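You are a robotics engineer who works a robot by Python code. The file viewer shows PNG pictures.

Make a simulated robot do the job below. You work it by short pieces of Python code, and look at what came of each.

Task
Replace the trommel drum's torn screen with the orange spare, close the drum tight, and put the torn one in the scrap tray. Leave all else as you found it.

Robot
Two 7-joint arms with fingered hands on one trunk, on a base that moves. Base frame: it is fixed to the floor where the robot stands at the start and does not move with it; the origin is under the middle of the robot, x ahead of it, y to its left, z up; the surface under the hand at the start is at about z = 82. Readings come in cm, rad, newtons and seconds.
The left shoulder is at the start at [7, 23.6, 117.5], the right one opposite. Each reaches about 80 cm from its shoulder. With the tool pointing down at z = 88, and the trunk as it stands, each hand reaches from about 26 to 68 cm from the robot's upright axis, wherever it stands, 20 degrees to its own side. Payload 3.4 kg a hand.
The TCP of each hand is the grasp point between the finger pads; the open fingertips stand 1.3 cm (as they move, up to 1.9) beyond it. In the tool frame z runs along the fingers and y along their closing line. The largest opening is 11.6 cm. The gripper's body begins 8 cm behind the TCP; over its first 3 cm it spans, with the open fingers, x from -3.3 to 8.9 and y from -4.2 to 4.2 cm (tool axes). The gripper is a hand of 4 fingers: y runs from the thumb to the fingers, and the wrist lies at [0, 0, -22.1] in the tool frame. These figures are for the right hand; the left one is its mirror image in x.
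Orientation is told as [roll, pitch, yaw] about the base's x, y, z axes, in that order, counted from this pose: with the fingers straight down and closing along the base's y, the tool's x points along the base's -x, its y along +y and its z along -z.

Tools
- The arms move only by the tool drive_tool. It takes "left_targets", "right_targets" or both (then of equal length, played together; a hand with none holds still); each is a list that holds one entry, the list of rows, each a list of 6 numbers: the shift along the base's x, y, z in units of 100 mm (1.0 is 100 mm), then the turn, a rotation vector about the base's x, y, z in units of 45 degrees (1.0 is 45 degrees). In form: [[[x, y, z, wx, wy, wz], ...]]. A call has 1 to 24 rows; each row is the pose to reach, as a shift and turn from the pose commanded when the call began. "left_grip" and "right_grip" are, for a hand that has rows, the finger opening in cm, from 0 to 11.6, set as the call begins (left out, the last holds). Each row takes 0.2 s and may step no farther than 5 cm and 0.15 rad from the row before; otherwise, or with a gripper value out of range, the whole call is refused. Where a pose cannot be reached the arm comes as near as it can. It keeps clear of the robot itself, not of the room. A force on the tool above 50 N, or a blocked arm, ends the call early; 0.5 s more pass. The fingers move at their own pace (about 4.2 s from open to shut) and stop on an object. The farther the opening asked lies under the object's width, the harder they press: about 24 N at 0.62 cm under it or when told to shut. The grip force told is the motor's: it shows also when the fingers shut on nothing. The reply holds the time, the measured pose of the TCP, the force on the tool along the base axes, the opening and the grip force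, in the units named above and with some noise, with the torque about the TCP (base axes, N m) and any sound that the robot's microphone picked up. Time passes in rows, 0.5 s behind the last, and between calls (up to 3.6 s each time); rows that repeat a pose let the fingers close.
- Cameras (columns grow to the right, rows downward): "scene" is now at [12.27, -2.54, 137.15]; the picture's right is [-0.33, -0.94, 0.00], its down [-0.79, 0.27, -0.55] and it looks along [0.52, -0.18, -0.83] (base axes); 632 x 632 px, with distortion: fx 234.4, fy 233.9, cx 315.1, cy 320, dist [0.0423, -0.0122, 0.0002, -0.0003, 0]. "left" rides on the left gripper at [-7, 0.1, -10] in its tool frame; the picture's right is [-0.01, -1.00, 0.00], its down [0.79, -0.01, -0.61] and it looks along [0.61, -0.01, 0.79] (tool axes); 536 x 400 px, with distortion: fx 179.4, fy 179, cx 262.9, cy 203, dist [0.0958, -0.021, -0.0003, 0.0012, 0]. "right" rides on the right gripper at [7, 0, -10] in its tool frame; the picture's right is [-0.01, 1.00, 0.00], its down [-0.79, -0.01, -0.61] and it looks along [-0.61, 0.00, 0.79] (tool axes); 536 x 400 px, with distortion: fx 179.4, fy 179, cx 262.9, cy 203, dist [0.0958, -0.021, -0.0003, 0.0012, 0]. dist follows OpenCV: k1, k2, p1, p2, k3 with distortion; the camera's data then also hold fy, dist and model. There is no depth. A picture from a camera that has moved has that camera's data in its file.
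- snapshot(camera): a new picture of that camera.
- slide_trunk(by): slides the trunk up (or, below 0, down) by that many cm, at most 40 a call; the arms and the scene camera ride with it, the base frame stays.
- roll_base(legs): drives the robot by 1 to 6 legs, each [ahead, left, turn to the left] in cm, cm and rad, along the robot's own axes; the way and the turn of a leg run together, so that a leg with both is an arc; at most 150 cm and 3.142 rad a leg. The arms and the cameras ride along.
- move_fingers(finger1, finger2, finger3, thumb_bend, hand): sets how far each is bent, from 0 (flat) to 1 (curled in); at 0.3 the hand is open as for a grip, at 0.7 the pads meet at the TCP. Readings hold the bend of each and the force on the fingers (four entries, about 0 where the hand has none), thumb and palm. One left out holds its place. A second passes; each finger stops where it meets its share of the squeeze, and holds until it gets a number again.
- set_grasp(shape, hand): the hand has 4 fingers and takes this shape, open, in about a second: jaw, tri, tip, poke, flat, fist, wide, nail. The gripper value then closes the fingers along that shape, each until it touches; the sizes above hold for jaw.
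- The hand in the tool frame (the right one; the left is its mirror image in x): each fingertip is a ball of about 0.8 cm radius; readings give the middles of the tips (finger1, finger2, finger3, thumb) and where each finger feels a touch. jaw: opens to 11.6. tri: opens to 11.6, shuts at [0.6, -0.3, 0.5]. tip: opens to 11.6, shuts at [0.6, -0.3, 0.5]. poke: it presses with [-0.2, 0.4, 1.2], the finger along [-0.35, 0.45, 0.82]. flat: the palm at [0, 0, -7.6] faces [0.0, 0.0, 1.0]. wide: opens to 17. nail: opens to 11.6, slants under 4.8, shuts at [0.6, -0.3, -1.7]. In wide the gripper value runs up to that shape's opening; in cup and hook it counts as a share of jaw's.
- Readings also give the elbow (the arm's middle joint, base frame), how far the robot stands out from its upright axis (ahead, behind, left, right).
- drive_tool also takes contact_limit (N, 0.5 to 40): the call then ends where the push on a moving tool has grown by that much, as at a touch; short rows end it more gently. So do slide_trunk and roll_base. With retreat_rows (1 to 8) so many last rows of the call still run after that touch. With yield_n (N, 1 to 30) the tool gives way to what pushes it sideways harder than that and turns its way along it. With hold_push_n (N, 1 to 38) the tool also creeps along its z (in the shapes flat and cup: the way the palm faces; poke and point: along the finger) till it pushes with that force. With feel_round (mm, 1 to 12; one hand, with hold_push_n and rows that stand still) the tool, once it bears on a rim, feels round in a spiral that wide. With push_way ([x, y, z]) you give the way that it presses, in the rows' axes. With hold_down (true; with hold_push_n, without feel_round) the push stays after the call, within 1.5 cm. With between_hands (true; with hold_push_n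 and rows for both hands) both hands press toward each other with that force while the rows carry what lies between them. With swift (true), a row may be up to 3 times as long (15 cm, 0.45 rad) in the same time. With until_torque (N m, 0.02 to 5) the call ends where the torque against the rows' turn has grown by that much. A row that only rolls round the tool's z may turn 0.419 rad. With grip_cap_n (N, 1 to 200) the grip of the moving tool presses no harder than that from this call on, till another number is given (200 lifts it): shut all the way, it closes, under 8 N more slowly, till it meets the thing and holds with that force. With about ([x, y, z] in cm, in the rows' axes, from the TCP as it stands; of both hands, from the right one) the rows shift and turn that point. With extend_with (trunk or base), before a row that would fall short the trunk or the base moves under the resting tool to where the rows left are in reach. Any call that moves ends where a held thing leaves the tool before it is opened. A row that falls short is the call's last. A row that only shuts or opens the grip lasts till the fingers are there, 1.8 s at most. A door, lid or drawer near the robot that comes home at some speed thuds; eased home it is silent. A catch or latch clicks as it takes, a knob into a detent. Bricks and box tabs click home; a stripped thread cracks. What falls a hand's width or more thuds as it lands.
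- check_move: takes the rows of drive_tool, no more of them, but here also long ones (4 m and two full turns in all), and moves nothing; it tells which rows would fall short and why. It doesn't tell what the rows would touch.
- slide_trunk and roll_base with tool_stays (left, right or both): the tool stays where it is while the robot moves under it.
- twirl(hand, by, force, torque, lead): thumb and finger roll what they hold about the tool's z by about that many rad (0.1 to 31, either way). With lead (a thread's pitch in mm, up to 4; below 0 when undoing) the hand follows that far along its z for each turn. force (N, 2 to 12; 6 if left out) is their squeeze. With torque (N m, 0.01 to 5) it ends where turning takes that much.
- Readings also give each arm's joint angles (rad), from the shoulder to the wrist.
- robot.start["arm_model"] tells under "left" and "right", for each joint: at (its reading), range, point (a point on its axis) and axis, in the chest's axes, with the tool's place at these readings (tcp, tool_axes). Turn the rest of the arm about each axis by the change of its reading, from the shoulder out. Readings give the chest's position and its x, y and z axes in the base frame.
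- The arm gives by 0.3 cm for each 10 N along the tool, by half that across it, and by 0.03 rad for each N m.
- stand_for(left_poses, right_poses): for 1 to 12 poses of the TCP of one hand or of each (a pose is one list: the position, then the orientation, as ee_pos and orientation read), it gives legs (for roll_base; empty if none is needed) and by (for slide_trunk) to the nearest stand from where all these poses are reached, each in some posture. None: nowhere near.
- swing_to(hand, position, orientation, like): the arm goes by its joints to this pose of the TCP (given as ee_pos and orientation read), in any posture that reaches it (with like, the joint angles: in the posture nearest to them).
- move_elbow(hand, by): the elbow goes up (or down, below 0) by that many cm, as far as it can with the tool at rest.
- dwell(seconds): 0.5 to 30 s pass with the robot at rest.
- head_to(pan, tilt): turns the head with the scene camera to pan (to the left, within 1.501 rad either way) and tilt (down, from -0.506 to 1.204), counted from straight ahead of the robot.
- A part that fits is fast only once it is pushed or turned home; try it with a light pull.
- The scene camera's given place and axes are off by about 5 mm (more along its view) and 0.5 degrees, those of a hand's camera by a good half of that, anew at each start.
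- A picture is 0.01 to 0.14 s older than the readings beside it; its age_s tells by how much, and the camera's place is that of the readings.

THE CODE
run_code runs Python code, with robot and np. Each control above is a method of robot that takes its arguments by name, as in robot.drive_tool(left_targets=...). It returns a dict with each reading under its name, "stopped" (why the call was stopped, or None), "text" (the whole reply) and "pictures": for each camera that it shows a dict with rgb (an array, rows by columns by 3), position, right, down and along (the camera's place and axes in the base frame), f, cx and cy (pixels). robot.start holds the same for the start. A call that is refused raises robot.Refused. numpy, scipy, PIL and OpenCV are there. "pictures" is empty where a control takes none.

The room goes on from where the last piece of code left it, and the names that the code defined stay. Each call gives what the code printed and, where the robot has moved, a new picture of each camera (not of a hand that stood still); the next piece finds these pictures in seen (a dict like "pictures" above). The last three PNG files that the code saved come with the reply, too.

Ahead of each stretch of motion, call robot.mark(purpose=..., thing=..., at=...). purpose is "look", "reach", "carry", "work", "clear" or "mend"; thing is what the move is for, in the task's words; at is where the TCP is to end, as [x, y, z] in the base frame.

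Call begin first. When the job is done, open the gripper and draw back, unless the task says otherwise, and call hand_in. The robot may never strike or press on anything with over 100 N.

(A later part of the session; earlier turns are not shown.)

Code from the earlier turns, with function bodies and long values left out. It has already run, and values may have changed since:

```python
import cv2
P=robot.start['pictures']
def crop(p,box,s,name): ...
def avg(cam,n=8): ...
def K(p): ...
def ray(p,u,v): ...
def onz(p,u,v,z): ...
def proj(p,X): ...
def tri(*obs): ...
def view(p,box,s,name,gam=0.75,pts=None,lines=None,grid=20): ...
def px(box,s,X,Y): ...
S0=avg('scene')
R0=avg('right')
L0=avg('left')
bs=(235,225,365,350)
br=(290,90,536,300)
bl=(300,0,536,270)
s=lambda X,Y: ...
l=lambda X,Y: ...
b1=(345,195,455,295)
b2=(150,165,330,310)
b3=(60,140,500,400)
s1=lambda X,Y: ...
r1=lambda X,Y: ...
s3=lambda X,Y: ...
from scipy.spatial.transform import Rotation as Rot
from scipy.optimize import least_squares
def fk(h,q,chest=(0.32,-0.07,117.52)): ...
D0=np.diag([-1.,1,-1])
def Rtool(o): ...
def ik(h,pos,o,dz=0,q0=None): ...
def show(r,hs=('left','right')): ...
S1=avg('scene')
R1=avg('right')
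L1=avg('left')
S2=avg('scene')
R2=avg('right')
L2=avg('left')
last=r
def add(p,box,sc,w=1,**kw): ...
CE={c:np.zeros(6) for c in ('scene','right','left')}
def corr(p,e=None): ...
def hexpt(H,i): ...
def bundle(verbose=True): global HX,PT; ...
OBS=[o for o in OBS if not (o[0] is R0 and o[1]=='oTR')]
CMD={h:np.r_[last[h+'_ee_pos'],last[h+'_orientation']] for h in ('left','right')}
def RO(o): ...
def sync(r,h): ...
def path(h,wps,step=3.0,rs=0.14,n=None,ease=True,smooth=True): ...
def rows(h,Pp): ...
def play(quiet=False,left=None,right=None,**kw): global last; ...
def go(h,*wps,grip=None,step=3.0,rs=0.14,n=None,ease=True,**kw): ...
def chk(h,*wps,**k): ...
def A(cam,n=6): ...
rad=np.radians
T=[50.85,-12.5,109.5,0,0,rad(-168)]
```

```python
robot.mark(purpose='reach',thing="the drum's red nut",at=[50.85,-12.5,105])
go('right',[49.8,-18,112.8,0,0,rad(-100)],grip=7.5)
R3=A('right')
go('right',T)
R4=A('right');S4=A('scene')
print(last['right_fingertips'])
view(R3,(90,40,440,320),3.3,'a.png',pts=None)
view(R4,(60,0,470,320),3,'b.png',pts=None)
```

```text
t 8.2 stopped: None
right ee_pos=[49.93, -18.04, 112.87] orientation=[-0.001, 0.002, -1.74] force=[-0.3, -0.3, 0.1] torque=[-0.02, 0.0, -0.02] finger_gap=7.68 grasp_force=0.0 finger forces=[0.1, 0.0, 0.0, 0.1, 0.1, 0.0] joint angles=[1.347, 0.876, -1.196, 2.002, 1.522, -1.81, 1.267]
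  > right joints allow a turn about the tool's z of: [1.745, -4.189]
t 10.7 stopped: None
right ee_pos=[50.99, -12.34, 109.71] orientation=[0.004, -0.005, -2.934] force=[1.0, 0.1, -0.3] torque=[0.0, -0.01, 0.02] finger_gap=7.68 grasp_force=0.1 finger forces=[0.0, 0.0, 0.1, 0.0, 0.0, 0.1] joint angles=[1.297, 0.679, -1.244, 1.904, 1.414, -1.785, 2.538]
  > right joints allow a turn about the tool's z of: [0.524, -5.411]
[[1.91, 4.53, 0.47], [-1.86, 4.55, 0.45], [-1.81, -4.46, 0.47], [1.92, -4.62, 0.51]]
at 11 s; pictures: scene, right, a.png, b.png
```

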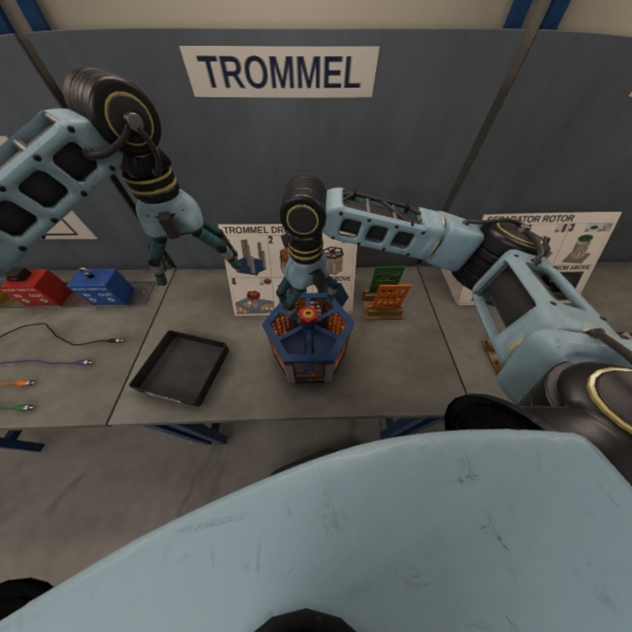

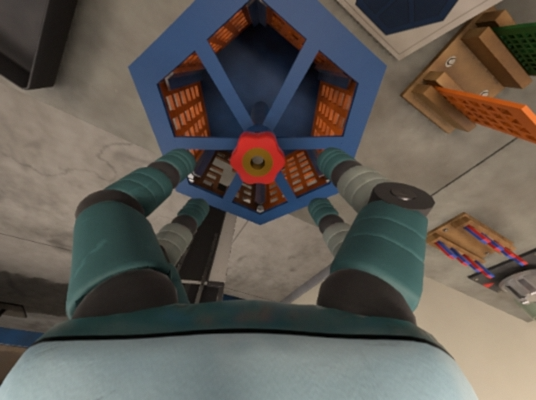

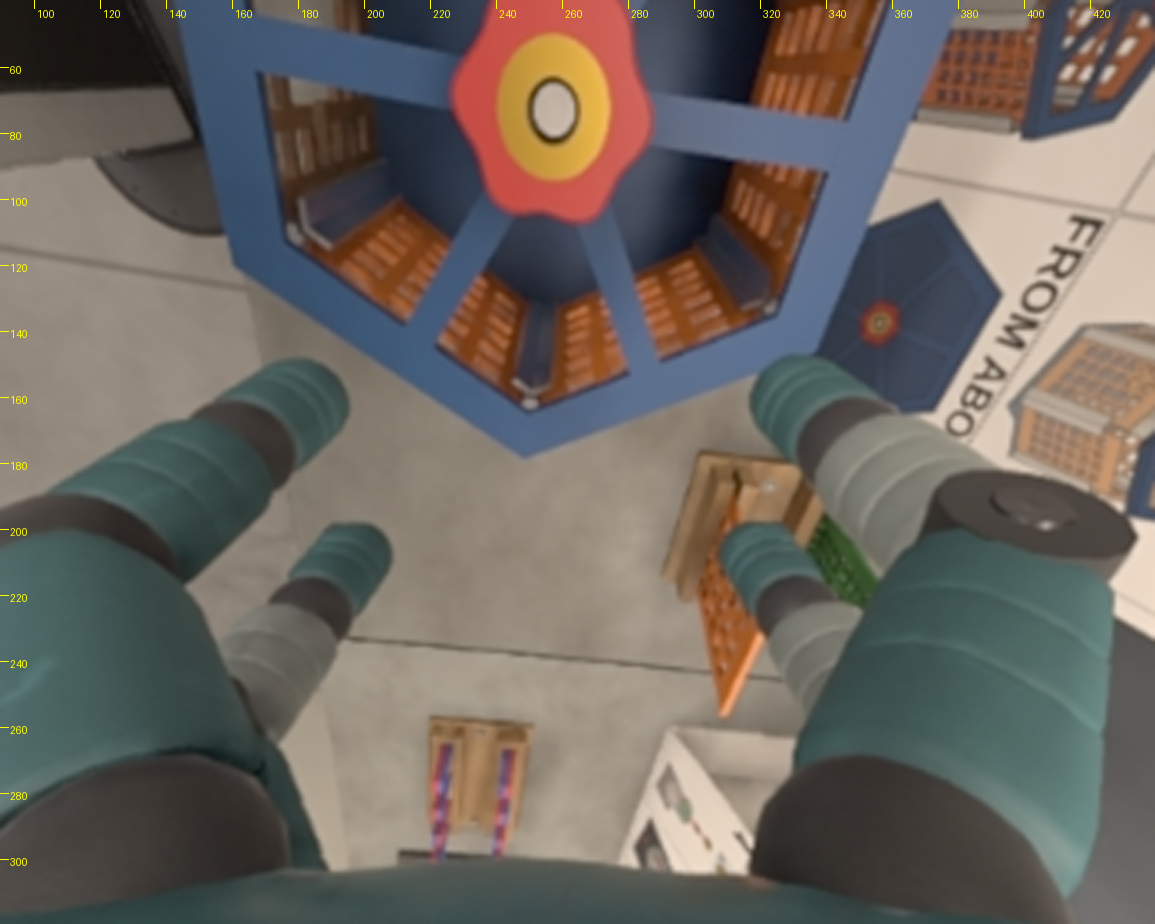

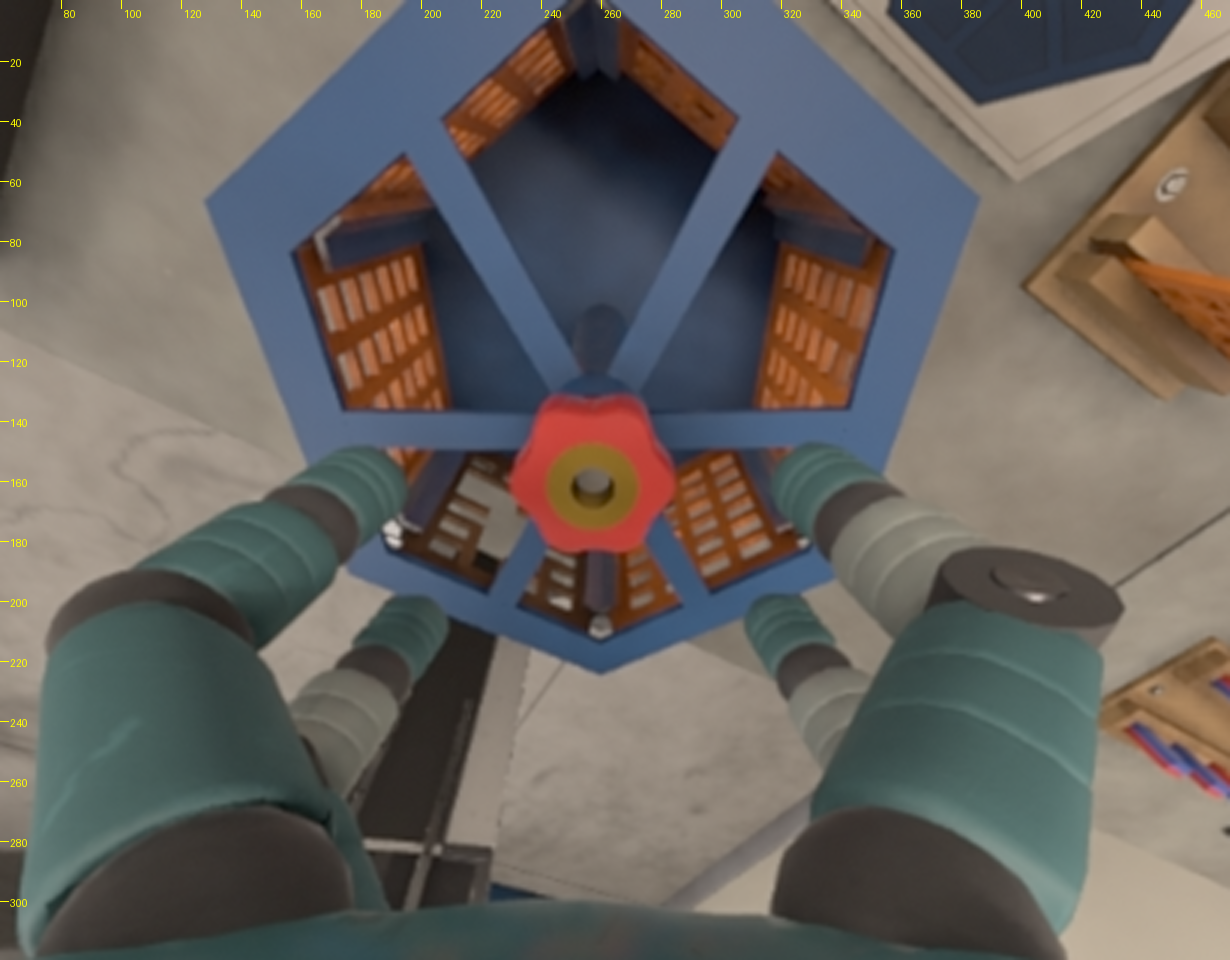

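```python
add(R3,(90,40),3.3,knob=(554,110),c3=(234,264),c4=(526,459),rackNL=(699,451))
add(R4,(60,0),3,knob=(593,488),c1=(205,202),c5=(981,199),c2=(347,573),c3=(600,675),rackNL=(1021,287),cardR=(1017,183))
# hand-camera symmetry constraints: (cam, tool point, u)
def toolcam(p,r,h):
    R=Rtool(r[h+'_orientation']);q=dict(p);q['position']=R.T@(p['position']-r[h+'_ee_pos'])
    for k in ('right','down','along'): q[k]=R.T@p[k]
    return q
TC={'right':toolcam(dict(P['right'],cam='right'),robot.start,'right'),'left':toolcam(dict(P['left'],cam='left'),robot.start,'left')}
for h in TC: print({k:np.round(TC[h][k],4).tolist() for k in ('position','right','down','along')})
print({k:np.round(v,4).tolist() for k,v in toolcam(R4,last,'right').items() if k in ('position','right','down','along')})
SYM=[('right',[1.9,0,.5],(409+772)/6+59.5),('right',[-1.9,0,.5],(448+744)/6+59.5),('left',[-1.9,0,.5],(335+724)/4-.5),('left',[1.9,0,.5],(368+688)/4-.5)]
def bundle(verbose=True):
    global PT,HX
    ishex=lambda n:len(n)==2 and n[0]=='c'
    names=sorted({n for _,n,_,_ in OBS if not ishex(n) and sum(m==n for _,m,_,_ in OBS)>1})
    ob=[o for o in OBS if o[1] in names or ishex(o[1])]
    X0=[tri(*[(p,*uv) for p,m,uv,_ in ob if m==n])[0] for n in names]
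    cams=['scene','right','left'];sig=np.r_[[.5,.5,.7,.008,.008,.008],[.3,.3,.4,.005,.005,.005]*2]
    ids=list({id(o[0]) for o in ob});nx=23+3*len(names)
    def f(x):
        E={c:x[6*i:6*i+6] for i,c in enumerate(cams)};H=x[18:23];X=dict(zip(names,x[23:nx].reshape(-1,3)));V=dict(zip(ids,x[nx:].reshape(-1,6)))
        cache={};res=[]
        for p,n,uv,w in ob:
            if id(p) not in cache: cache[id(p)]=corr(p,E[p['cam']]+V[id(p)])
            res.append((proj(cache[id(p)],hexpt(H,int(n[1])) if ishex(n) else X[n])[0]-uv)*w/0.4)
        return np.r_[np.ravel(res),x[:18]/sig,[(proj(corr(TC[c],E[c]),q)[0,0]-u)/.4 for c,q,u in SYM],(x[nx:].reshape(-1,6)/[.04,.04,.04,.0015,.0015,.0015]).ravel()]
    r=least_squares(f,np.r_[np.zeros(18),51.4,-11.7,99.7,12,0.21,np.ravel(X0),np.zeros(6*len(ids))],loss='soft_l1',f_scale=2,x_scale='jac')
    x=r.x;sd=np.sqrt(np.diag(np.linalg.inv(r.jac.T@r.jac)))
    for i,c in enumerate(cams): CE[c]=x[6*i:6*i+6];print(c,CE[c][:3],np.degrees(CE[c][3:]))
    HX=x[18:23];print('hex',HX[:4],np.degrees(HX[4]),sd[18:23]);PT=dict(zip(names,x[23:nx].reshape(-1,3)))
    if verbose:
        for i,n in enumerate(names): print(n,PT[n],sd[23+3*i:26+3*i])
    rr=r.fun[:2*len(ob)].reshape(-1,2)*.4;print('rms',rr.std(),[(o[0]['cam'],o[1],e) for o,e in zip(ob,rr) if np.linalg.norm(e)>1])
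bundle()
z=PT['knob'][2];c=corr(R4)
print('knob lobes',[onz(c,*px((60,0),3,*q),z) for q in [(509,481),(676,481),(593,551)]])
print('hole',[onz(c,*px((60,0),3,*q),z) for q in [(572,488),(615,488)]])
print('stud top',tri((corr(R3),*px((90,40),3.3,554,110)),(c,*px((60,0),3,593,477))))
view(corr(R0),(400,200,500,290),10,'a.png',lines=[[[PT['knob'][0]+2.3*np.cos(a),PT['knob'][1]+2.3*np.sin(a),zz] for a in np.linspace(0,6.283,30)] for zz in (z,z-1.5)])
view(corr(S0),(270,230,320,280),16,'b.png',lines=[[[PT['knob'][0]+rr*np.cos(a),PT['knob'][1]+rr*np.sin(a),zz] for a in np.linspace(1.2,4.4,30)] for rr,zz in ((2.3,z),(2.3,z-1.5),(1.8,HX[2]))])
view(corr(L0),(440,120,536,240),8,'c.png',lines=[[[PT['knob'][0]+rr*np.cos(a),PT['knob'][1]+rr*np.sin(a),zz] for a in np.linspace(0,6.283,30)] for rr,zz in ((2.3,z),(2.3,z-1.5),(1.8,HX[2]),(1.8,HX[2]+2.3))])
```

```text
{'position': [6.9698, -0.1068, -9.9589], 'right': [-0.0083, 1.0, -0.0034], 'down': [-0.7932, -0.0087, -0.6089], 'along': [-0.6089, -0.0023, 0.7932]}
{'position': [-6.7499, 0.1633, -9.9032], 'right': [-0.0113, -1.0, -0.0006], 'down': [0.795, -0.0086, -0.6066], 'along': [0.6066, -0.0073, 0.795]}
{'position': [6.9343, 0.1202, -9.8044], 'right': [-0.0082, 0.9999, -0.0007], 'down': [-0.7969, -0.007, -0.6042], 'along': [-0.6041, -0.0044, 0.7969]}
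scene [ 0.49  0.   -0.29] [0.35 0.23 0.28]
right [0.5  0.31 0.39] [-0.14 -0.05 -0.41]
left [ 0.05 -0.1   0.34] [ 0.07 -0.14  0.02]
hex [ 50.86 -12.29 100.51  11.96] 11.941677038137495 [0.04 0.04 0.26 0.02 0.  ]
cardL [73.79  7.98 82.94] [0.84 0.22 0.9 ]
cardR [ 60.96 -31.81  82.72] [0.07 0.09 0.31]
cardTR [ 75.35 -36.59 108.45] [0.42 0.16 0.37]
gTL [ 65.55 -39.81  98.3 ] [0.24 0.12 0.33]
knob [ 50.86 -12.27 105.06] [0.05 0.04 0.26]
oTL [ 58.39 -37.44  98.1 ] [0.17 0.09 0.32]
oTR [ 55.26 -46.54  98.29] [0.28 0.3  0.58]
rackNL [ 57.03 -35.3   82.3 ] [0.07 0.09 0.31]
rackNR [ 53.27 -47.83  81.95] [0.18 0.19 0.43]
tFL [72.13 27.73 86.7 ] [1.35 0.75 1.35]
tFR [61.66 11.51 86.36] [0.16 0.16 0.41]
tNL [56.78 38.08 86.46] [0.22 0.26 0.42]
tNRtop [45.41 22.43 85.01] [0.66 0.7  1.51]
tabFL [50.02 45.42 81.76] [0.21 0.31 0.39]
rms 0.3137041107849039 [('scene', 'c0', array([1.07, 0.35]))]
knob lobes [array([ 50.61, -10.08, 105.06]), array([ 51.57, -14.67, 105.06]), array([ 48.85, -12.81, 105.06])]
hole [array([ 50.77, -11.84, 105.06]), array([ 51.02, -13.04, 105.06])]
stud top (array([ 50.86, -12.32, 104.26]), [0.09, 0.09])
at 11 s; pictures: a.png, b.png, c.png
```

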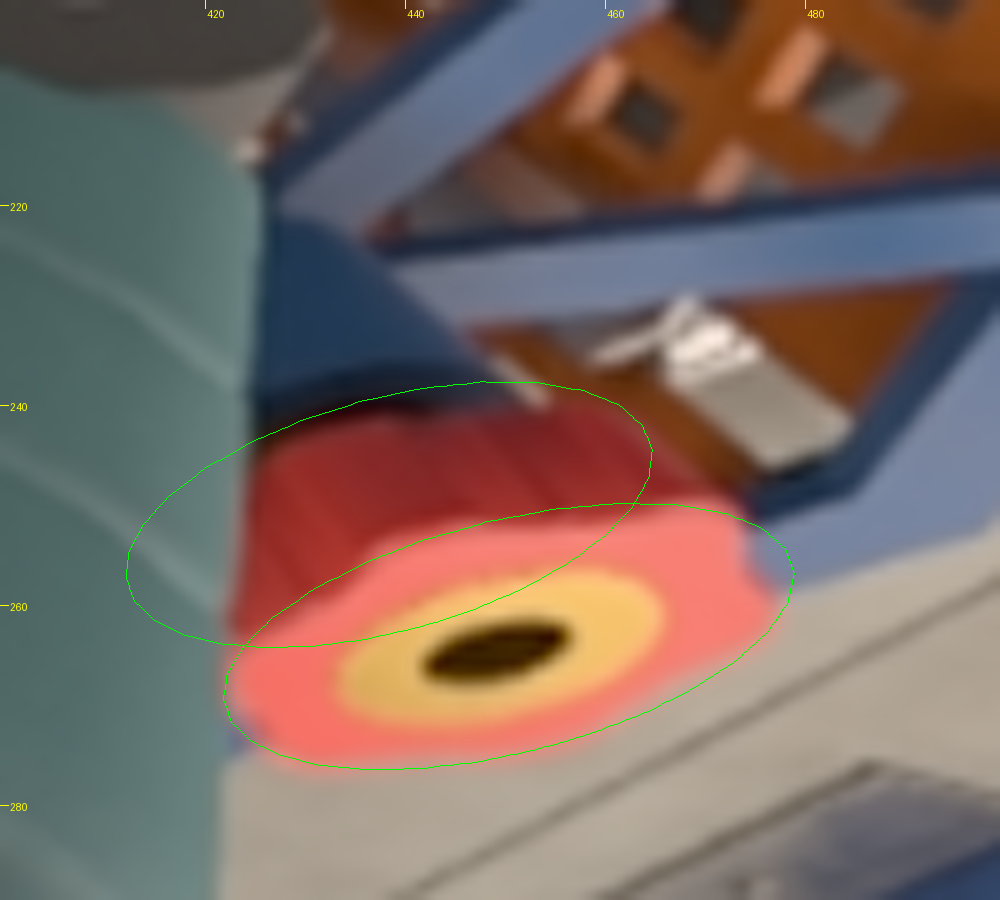

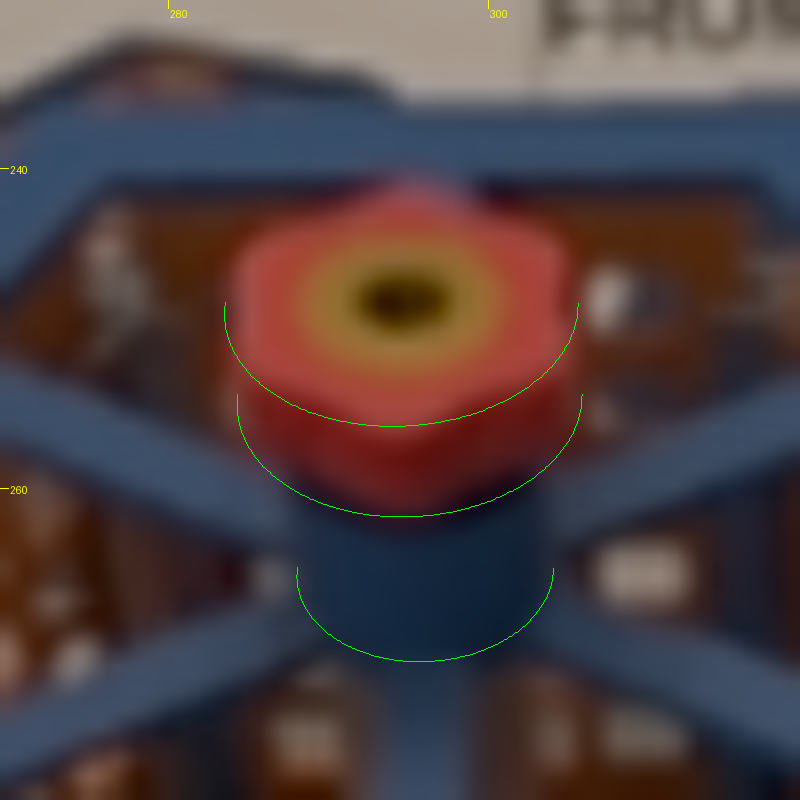

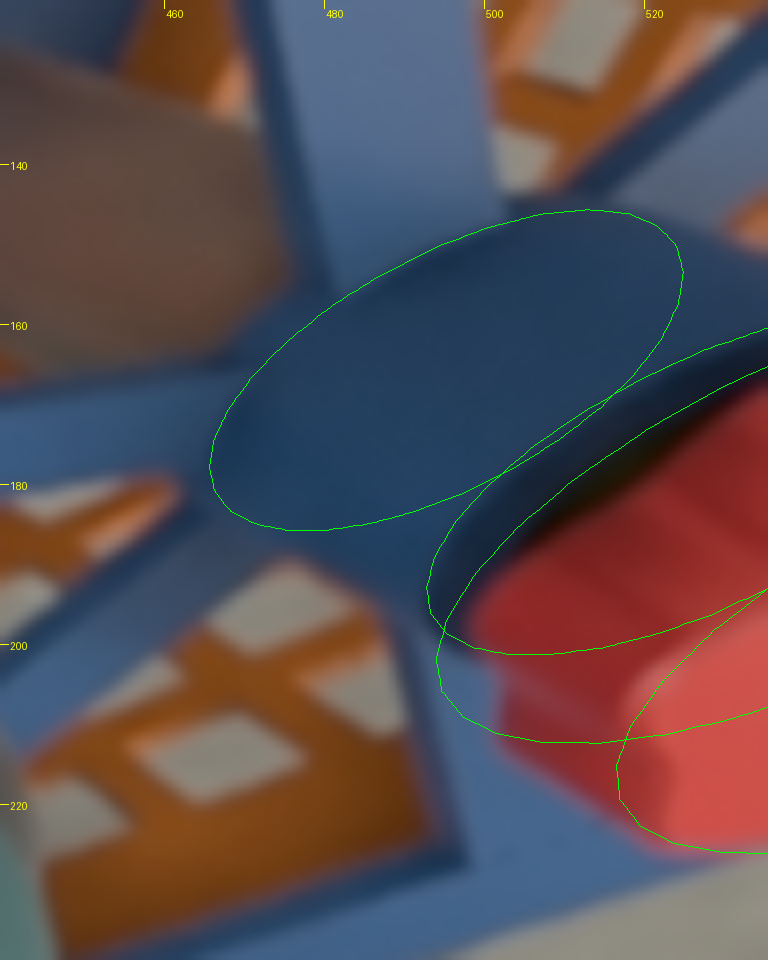

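```python
print([robot.snapshot(camera='right')['pictures']['right']['position'] for i in range(4)])
TC['right']['position']=np.array([7,0,-10.]);TC['left']['position']=np.array([-7,0.1,-10.])
bundle(False);print(PT['knob'])
AX=(HX[:2]+PT['knob'][:2])/2
def pose_cam(h,n=20):
    ps=[robot.snapshot(camera=h)['pictures'][h] for i in range(n)]
    B=np.array([np.mean([q[k] for q in ps],0) for k in ('right','down','along')]).T
    R=Rot.from_matrix(B@np.array([TC[h][k] for k in ('right','down','along')])).as_matrix()
    return np.r_[np.mean([q['position'] for q in ps],0)-R@TC[h]['position'],Rot.from_matrix(R@D0).as_euler('xyz')]
np.set_printoptions(precision=3,suppress=True)
print(pose_cam('right',10),CMD['right'])
```

```text
[array([ 57.84, -10.98, 119.48]), array([ 57.84, -10.98, 119.48]), array([ 57.84, -10.98, 119.48]), array([ 57.84, -10.98, 119.48])]
scene [ 0.53  0.05 -0.43] [0.38 0.19 0.22]
right [0.4  0.34 0.31] [-0.16  0.04 -0.45]
left [-0.03 -0.04  0.3 ] [ 0.07 -0.07 -0.02]
hex [ 50.83 -12.28 100.53  11.99] 12.025444408397641 [0.04 0.03 0.26 0.02 0.  ]
rms 0.3092888511951327 [('scene', 'c0', array([1.04, 0.34]))]
[ 50.83 -12.25 105.1 ]
[ 51.003 -12.434 109.473   0.001   0.001  -2.934] [ 50.85  -12.5   109.5     0.      0.     -2.932]
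at 11 s; pictures: none, as the robot has not moved
```

```python
CMD['right'][:3]+=[.13,.06,.08]
go('right',[*AX,104.85],grip=4.6,step=1.2)
r=go('right',[*AX,104.85],grip=2.0,n=6,grip_cap_n=20)
print(r['right_fingertips'])
```

```text
t 12.1 stopped: None
right ee_pos=[50.86, -12.3, 104.83] orientation=[0.006, -0.005, -2.933] force=[0.3, 1.3, 0.1] torque=[-0.01, 0.0, -0.01] finger_gap=4.57 grasp_force=0.0 finger forces=[0.0, 0.0, 0.1, 0.1, 0.0, 0.0] joint angles=[1.213, 0.686, -1.297, 1.901, 1.319, -1.702, 2.524]
  > right joints allow a turn about the tool's z of: [0.524, -5.411]
t 13.8 stopped: None
right ee_pos=[50.86, -12.29, 104.78] orientation=[0.006, -0.005, -2.933] force=[-0.6, 0.3, 0.0] torque=[-0.06, 0.02, 0.01] finger_gap=2.67 grasp_force=14.2 finger forces=[11.5, 10.7, 10.8, 0.0, 10.9, 0.0] joint angles=[1.213, 0.686, -1.297, 1.901, 1.319, -1.702, 2.524]
  > right joints allow a turn about the tool's z of: [0.524, -5.411]
[[1.87, 1.86, 0.49], [-1.91, 1.79, 0.44], [-1.95, -1.79, 0.42], [1.89, -1.86, 0.22]]
at 14 s; pictures: scene, right
```

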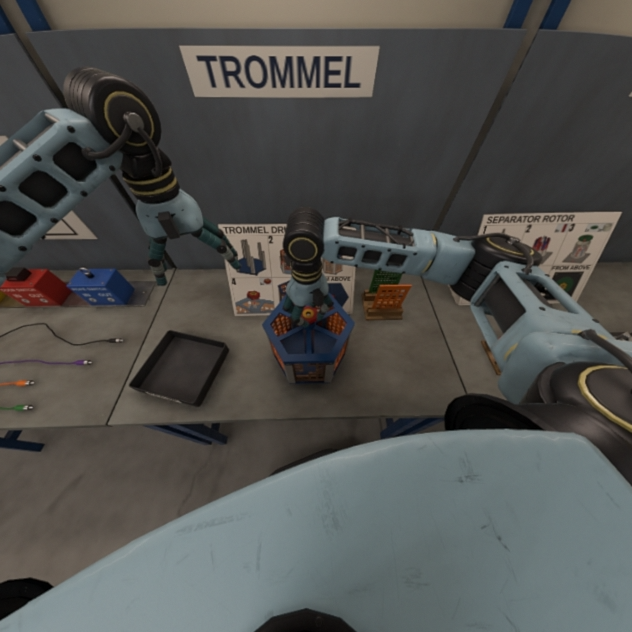

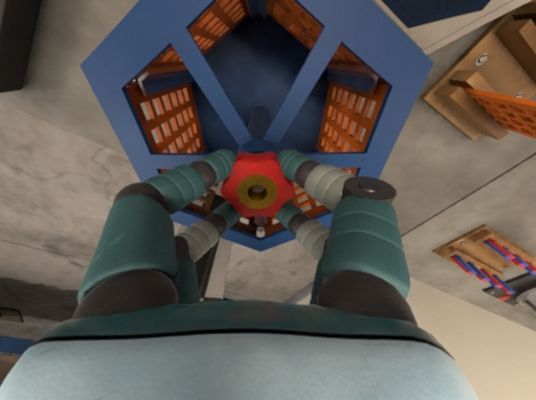

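```python
R5=A('right')
robot.mark(purpose='work',thing="the drum's red nut",at=[*AX,104.85])
def turn(h,d,dz=0,**kw):
    c=CMD[h].copy();c[5]+=d;c[2]+=dz;return go(h,c,**kw)
r=turn('right',0.15,n=4,ease=False)
print(r['right_fingertips'])
hexline=lambda H=None:[[hexpt(HX if H is None else H,i) for i in range(7)]]
R6=A('right');view(corr(R6),(60,0,470,320),3,'a.png',lines=hexline())
```

```text
t 15.2 stopped: None
right ee_pos=[50.87, -12.31, 104.78] orientation=[-0.001, -0.002, -2.783] force=[-1.8, -0.2, 0.4] torque=[-0.05, 0.0, -0.06] finger_gap=2.67 grasp_force=14.5 finger forces=[11.6, 10.8, 11.2, 0.0, 10.9, 0.0] joint angles=[1.216, 0.689, -1.3, 1.899, 1.325, -1.695, 2.372]
  > right joints allow a turn about the tool's z of: [0.698, -5.411]
[[1.87, 1.86, 0.49], [-1.91, 1.79, 0.44], [-1.95, -1.79, 0.42], [1.89, -1.86, 0.22]]
at 15 s; pictures: scene, right, a.png
```

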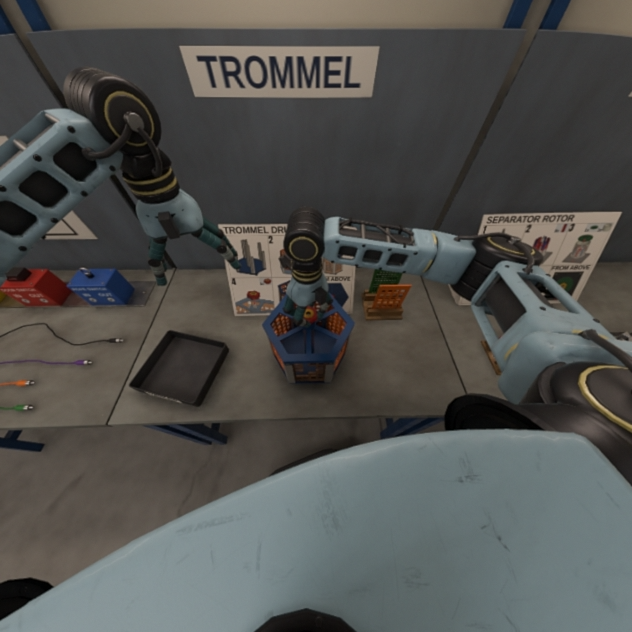

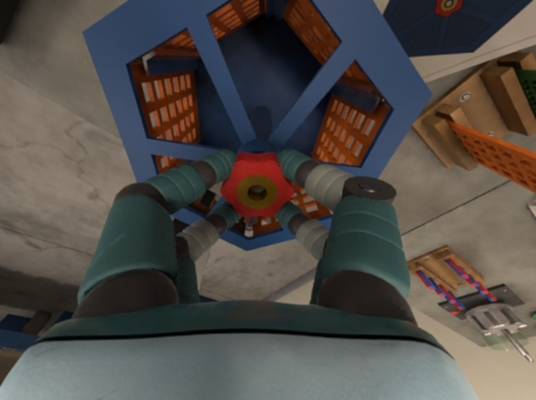

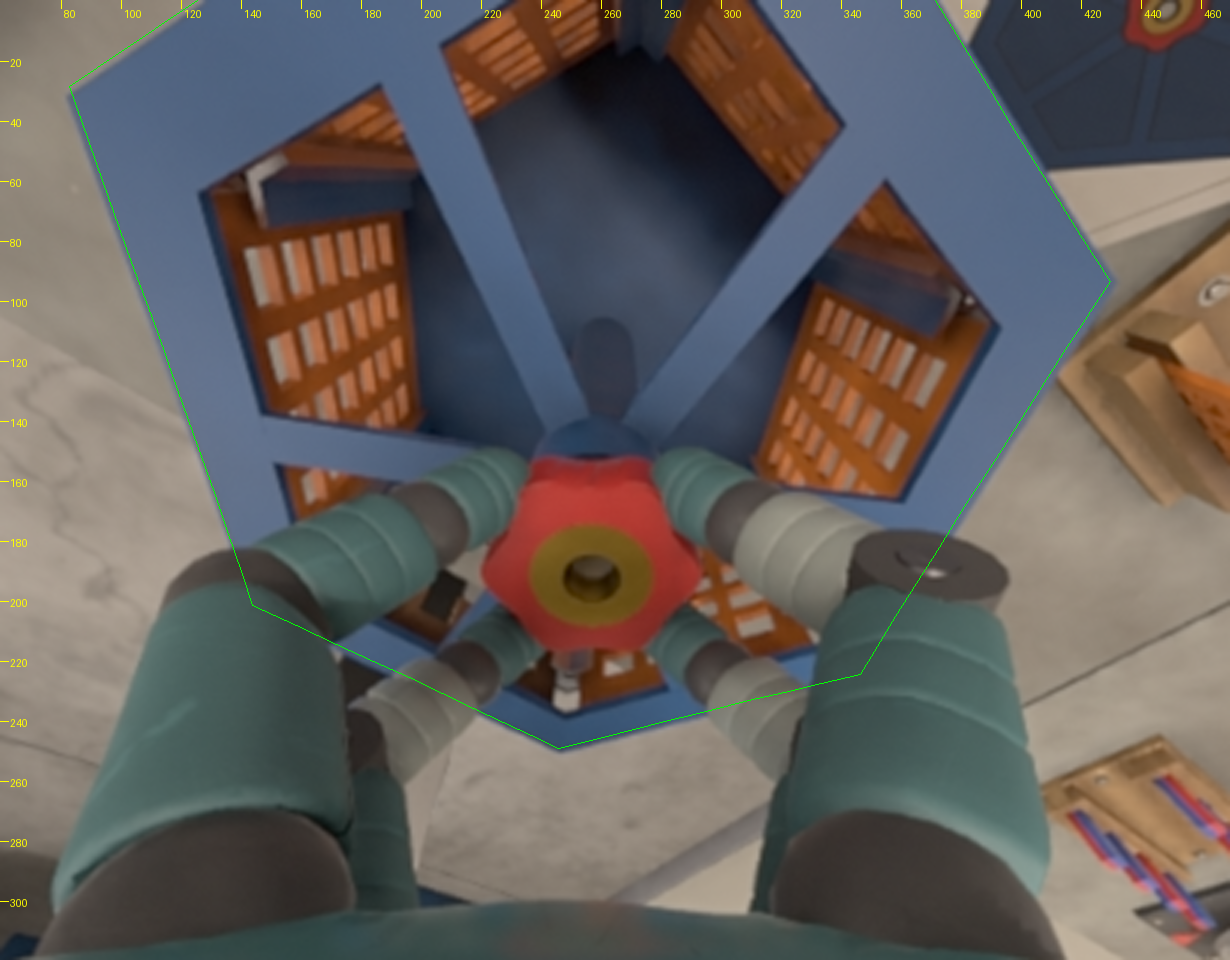

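```python
try:
    r=turn('right',rad(300)-0.15,dz=0.25,rs=0.36)
except robot.Refused as e: print(e)
print(r['right_fingertips'])
R7=A('right');view(corr(R7),(60,0,470,320),3,'a.png',lines=hexline())
```

```text
t 18.8 stopped: None
right ee_pos=[50.81, -12.19, 104.99] orientation=[0.008, -0.006, 2.309] force=[-0.4, 1.7, -2.5] torque=[0.0, 0.0, -0.02] finger_gap=2.58 grasp_force=20.1 finger forces=[17.0, 16.5, 17.4, 0.0, 15.4, 0.0] joint angles=[1.421, 0.71, -1.531, 1.895, 1.449, -1.555, -2.691]
  > right joints allow a turn about the tool's z of: [5.76, -0.175]
[[1.87, 1.86, 0.49], [-1.91, 1.79, 0.44], [-1.95, -1.79, 0.42], [1.89, -1.86, 0.22]]
at 19 s; pictures: scene, right, a.png
```

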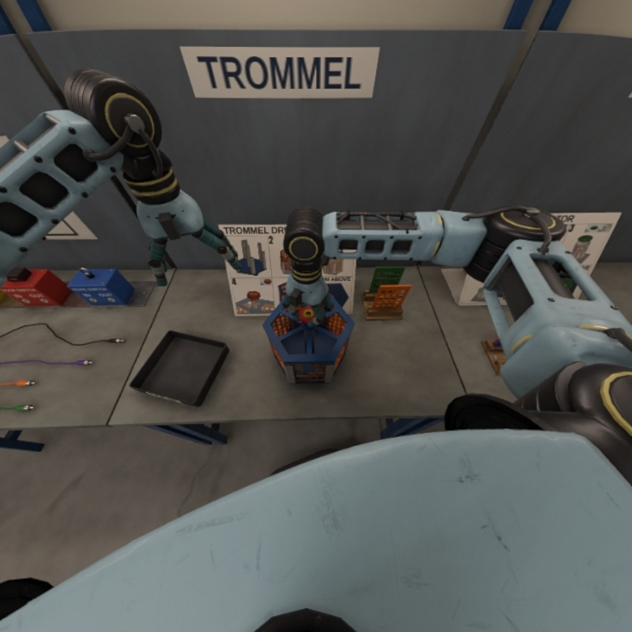

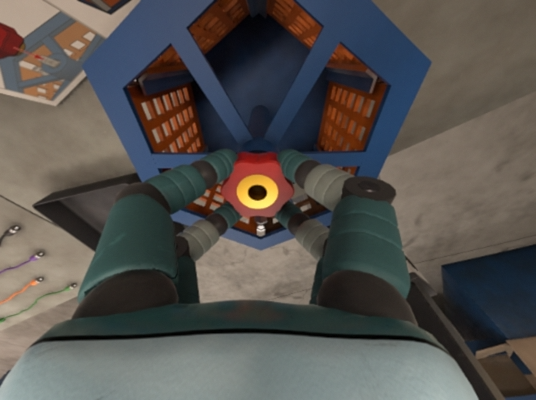

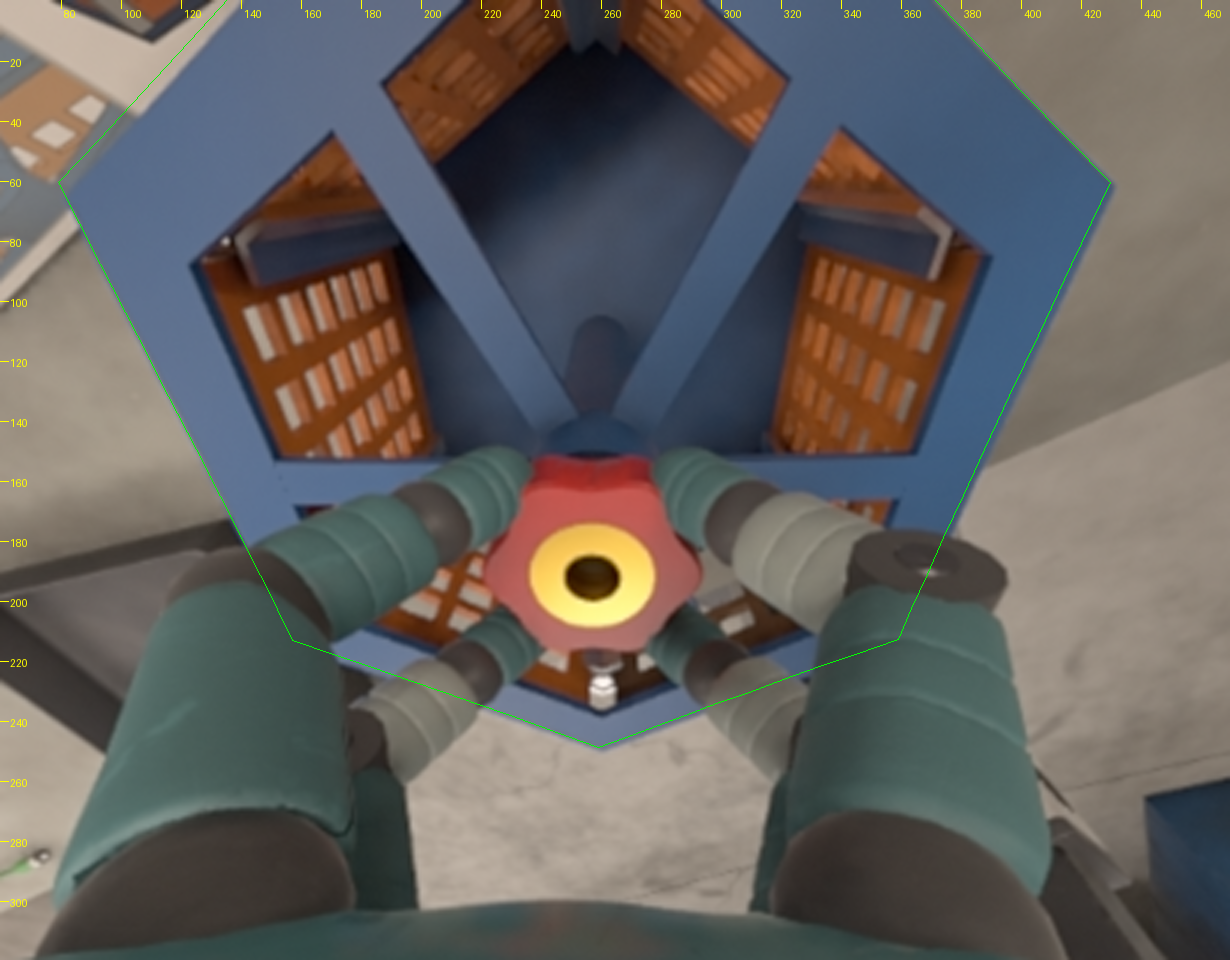

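```python
def hold(h,n): return np.tile(CMD[h],(n,1))
def stroke(yaw,z,grip,wait,rs=0.38,**kw):
    c=CMD['right'].copy();c[5]=rad(yaw);c[2]=z
    return play(right=np.vstack([hold('right',wait),path('right',[c],rs=rs)]),right_grip=grip,**kw)
zn=104.85+0.18
stroke(-168,zn,4.5,3)
r=stroke(132,zn+0.28,2.0,5)
R8=A('right');view(corr(R8),(160,100,360,260),5,'a.png',lines=hexline())
```

```text
t 23.6 stopped: None
right ee_pos=[50.98, -12.15, 105.2] orientation=[-0.001, -0.004, -2.93] force=[0.1, 0.1, 0.5] torque=[-0.02, 0.05, -0.01] finger_gap=4.46 grasp_force=0.0 finger forces=[0.0, 0.0, 0.1, 0.0, 0.0, 0.0] joint angles=[1.229, 0.686, -1.309, 1.895, 1.335, -1.691, 2.522]
  > right joints allow a turn about the tool's z of: [0.524, -5.411]
t 28.6 stopped: None
right ee_pos=[50.87, -12.2, 105.08] orientation=[0.001, -0.002, 2.302] force=[1.3, 0.0, -2.1] torque=[0.0, 0.02, -0.04] finger_gap=2.51 grasp_force=19.0 finger forces=[16.1, 16.8, 15.3, 0.1, 16.1, 0.1] joint angles=[1.421, 0.714, -1.524, 1.901, 1.449, -1.559, -2.686]
  > right joints allow a turn about the tool's z of: [5.76, -0.175]
at 29 s; pictures: scene, a.png
```

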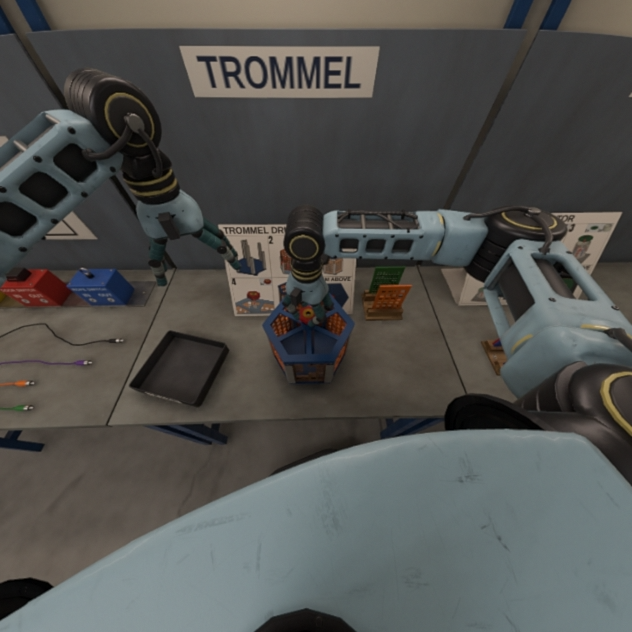

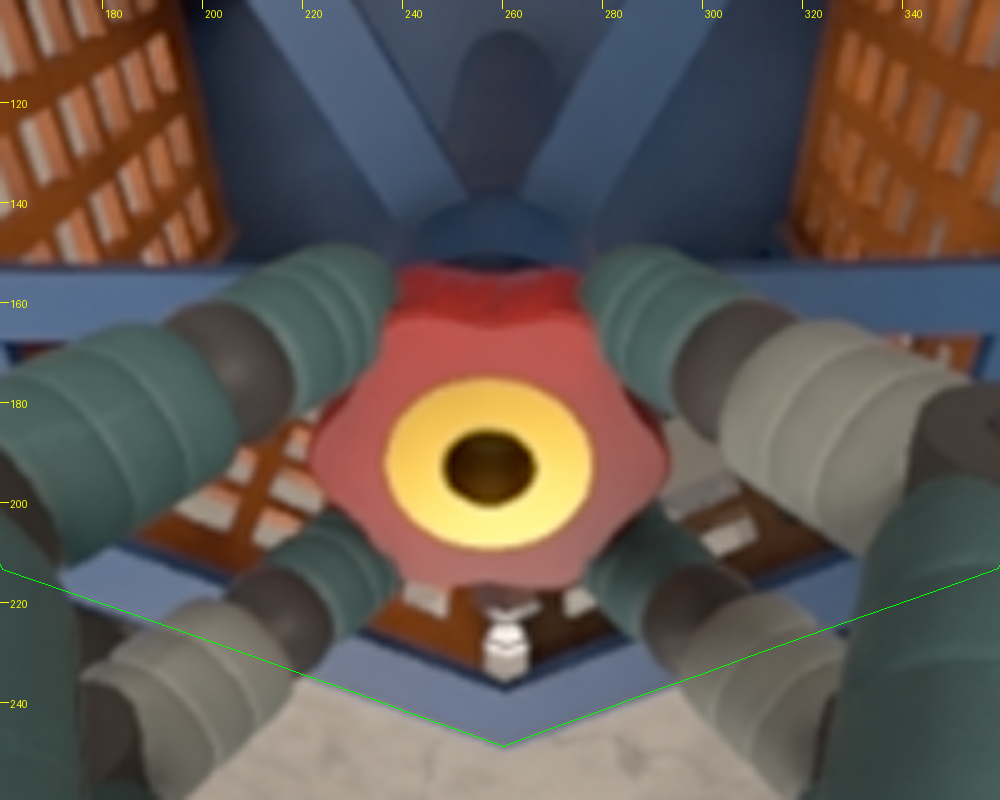

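```python
def nutpix(p):
    a=p['rgb'].astype(float);m=((a[...,0]>1.5*a[...,2])&(a[...,1]>0.62*a[...,0])&(a[...,1]>1.25*a[...,2])&(a[...,0]>60)).astype(np.uint8)
    mm=np.zeros_like(m);mm[160:225,225:290]=m[160:225,225:290]
    cs,_=cv2.findContours(mm,cv2.RETR_EXTERNAL,cv2.CHAIN_APPROX_NONE);c=cv2.convexHull(max(cs,key=cv2.contourArea));return np.round(np.r_[cv2.fitEllipse(c)[0],cv2.fitEllipse(c)[1]],1)
print([nutpix(p) for p in (R5,R6,R7,R8)])
nst=2
for k in range(2):
    zn=104.85+0.17*nst
    r=stroke(-168,zn,4.5,3,quiet=True)
    if r['stopped']: show(r);break
    print('free',nutpix(A('right',2)))
    r=stroke(132,zn+0.30,2.0,5);nst+=1
    R9=A('right');print(nst,nutpix(R9))
    if r['stopped'] or r['right_force'][2]>-1.5: break
view(corr(R9),(160,100,360,260),5,'a.png',lines=hexline())
```

```text
[array([256.6, 191.6,  31.4,  37.7]), array([256.5, 191.5,  30.8,  37.7]), array([257.2, 191.9,  35. ,  41.8]), array([257.6, 192.8,  34.3,  41.4])]
free [257.4 191.2  31.   36.9]
t 38.6 stopped: None
right ee_pos=[50.81, -12.23, 105.38] orientation=[-0.002, -0.001, 2.307] force=[-0.2, 0.2, -1.4] torque=[0.05, 0.02, -0.03] finger_gap=2.43 grasp_force=12.4 finger forces=[12.6, 12.8, 13.2, 0.0, 11.1, 0.0] joint angles=[1.412, 0.714, -1.511, 1.902, 1.44, -1.566, -2.693]
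  > right joints allow a turn about the tool's z of: [5.76, -0.175]
3 [257.6 192.   34.6  41.3]
at 39 s; pictures: scene, a.png
```

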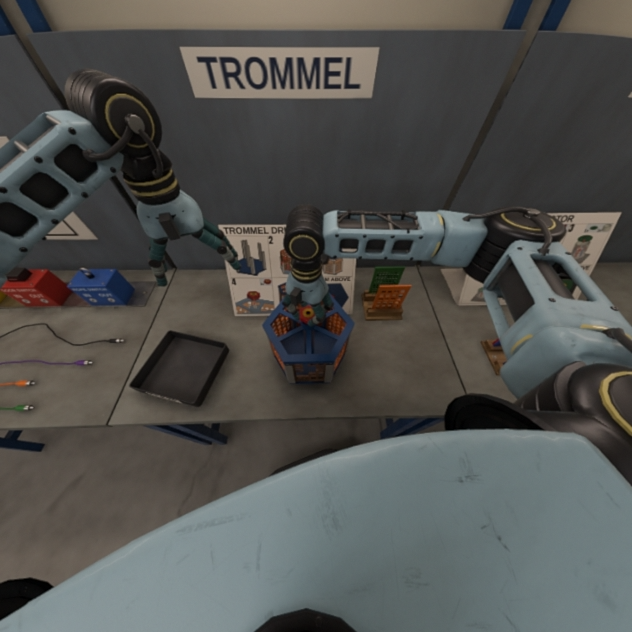

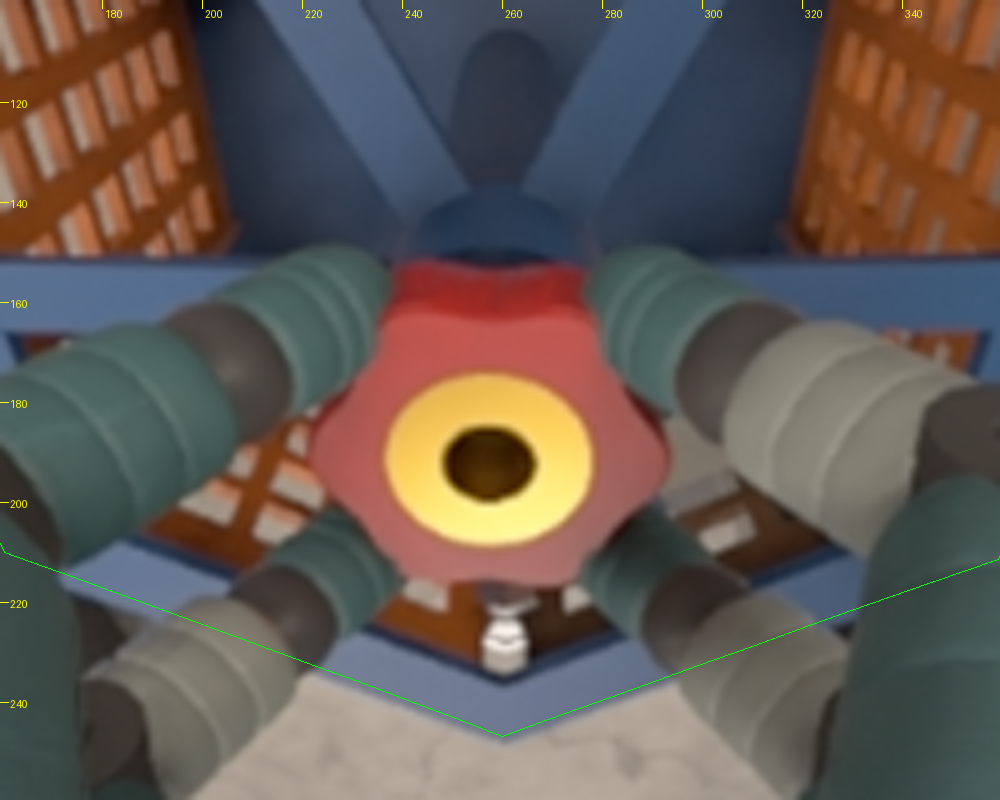

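```python
c=CMD['right'].copy();c[2]+=0.2
r=play(right=[c,c,c])
R9=A('right');print(nutpix(R9))
```

```text
t 39.8 stopped: None
right ee_pos=[50.82, -12.22, 105.41] orientation=[-0.003, -0.003, 2.307] force=[-1.9, 1.0, -6.8] torque=[0.04, -0.02, -0.03] finger_gap=2.42 grasp_force=15.2 finger forces=[14.5, 14.0, 14.9, 0.0, 11.9, 0.0] joint angles=[1.412, 0.714, -1.51, 1.904, 1.44, -1.566, -2.69]
  > right joints allow a turn about the tool's z of: [5.76, -0.175]
[257.5 191.7  34.6  41.3]
at 40 s; pictures: scene
```

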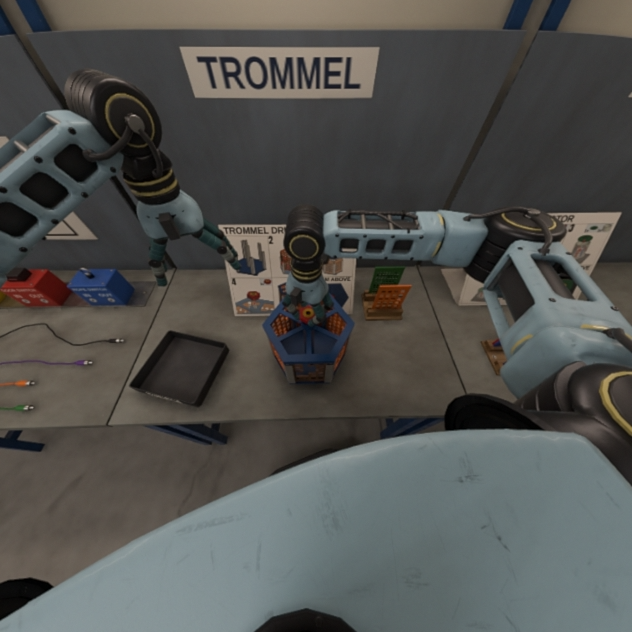

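```python
for k in range(3):
    zn=104.85+0.175*nst
    r=stroke(-168,zn,4.5,3,quiet=True)
    if r['stopped']: show(r);break
    q=nutpix(A('right',2));print('free',q)
    if abs(q[0]-257)>4 or abs(q[1]-191.5)>4: break
    r=stroke(132,zn+0.37,2.0,5);nst+=1
    R9=A('right');print(nst,nutpix(R9))
    if r['stopped'] or r['right_force'][2]>-1.8: break
view(corr(R9),(160,100,360,260),5,'a.png',lines=hexline())
```

```text
free [256.3 190.9  30.5  36.5]
t 50.4 stopped: None
right ee_pos=[50.78, -12.14, 105.54] orientation=[0.003, 0.001, 2.305] force=[0.5, -0.3, -6.1] torque=[0.03, -0.02, -0.09] finger_gap=2.25 grasp_force=11.3 finger forces=[10.7, 11.5, 10.9, 0.0, 11.9, 0.0] joint angles=[1.408, 0.71, -1.497, 1.904, 1.44, -1.581, -2.686]
  > right joints allow a turn about the tool's z of: [5.76, -0.175]
4 [257.  191.1  34.3  41.1]
free [256.7 191.3  30.4  37.1]
t 61.1 stopped: None
right ee_pos=[50.78, -12.14, 105.98] orientation=[0.0, -0.005, 2.305] force=[0.4, 0.5, -1.6] torque=[-0.01, 0.03, 0.05] finger_gap=2.45 grasp_force=17.0 finger forces=[15.6, 16.0, 15.3, 0.0, 16.1, 0.1] joint angles=[1.393, 0.71, -1.47, 1.901, 1.442, -1.599, -2.693]
  > right joints allow a turn about the tool's z of: [5.76, -0.175]
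5 [257.  191.9  34.4  41.3]
at 61 s; pictures: scene, right, a.png
```

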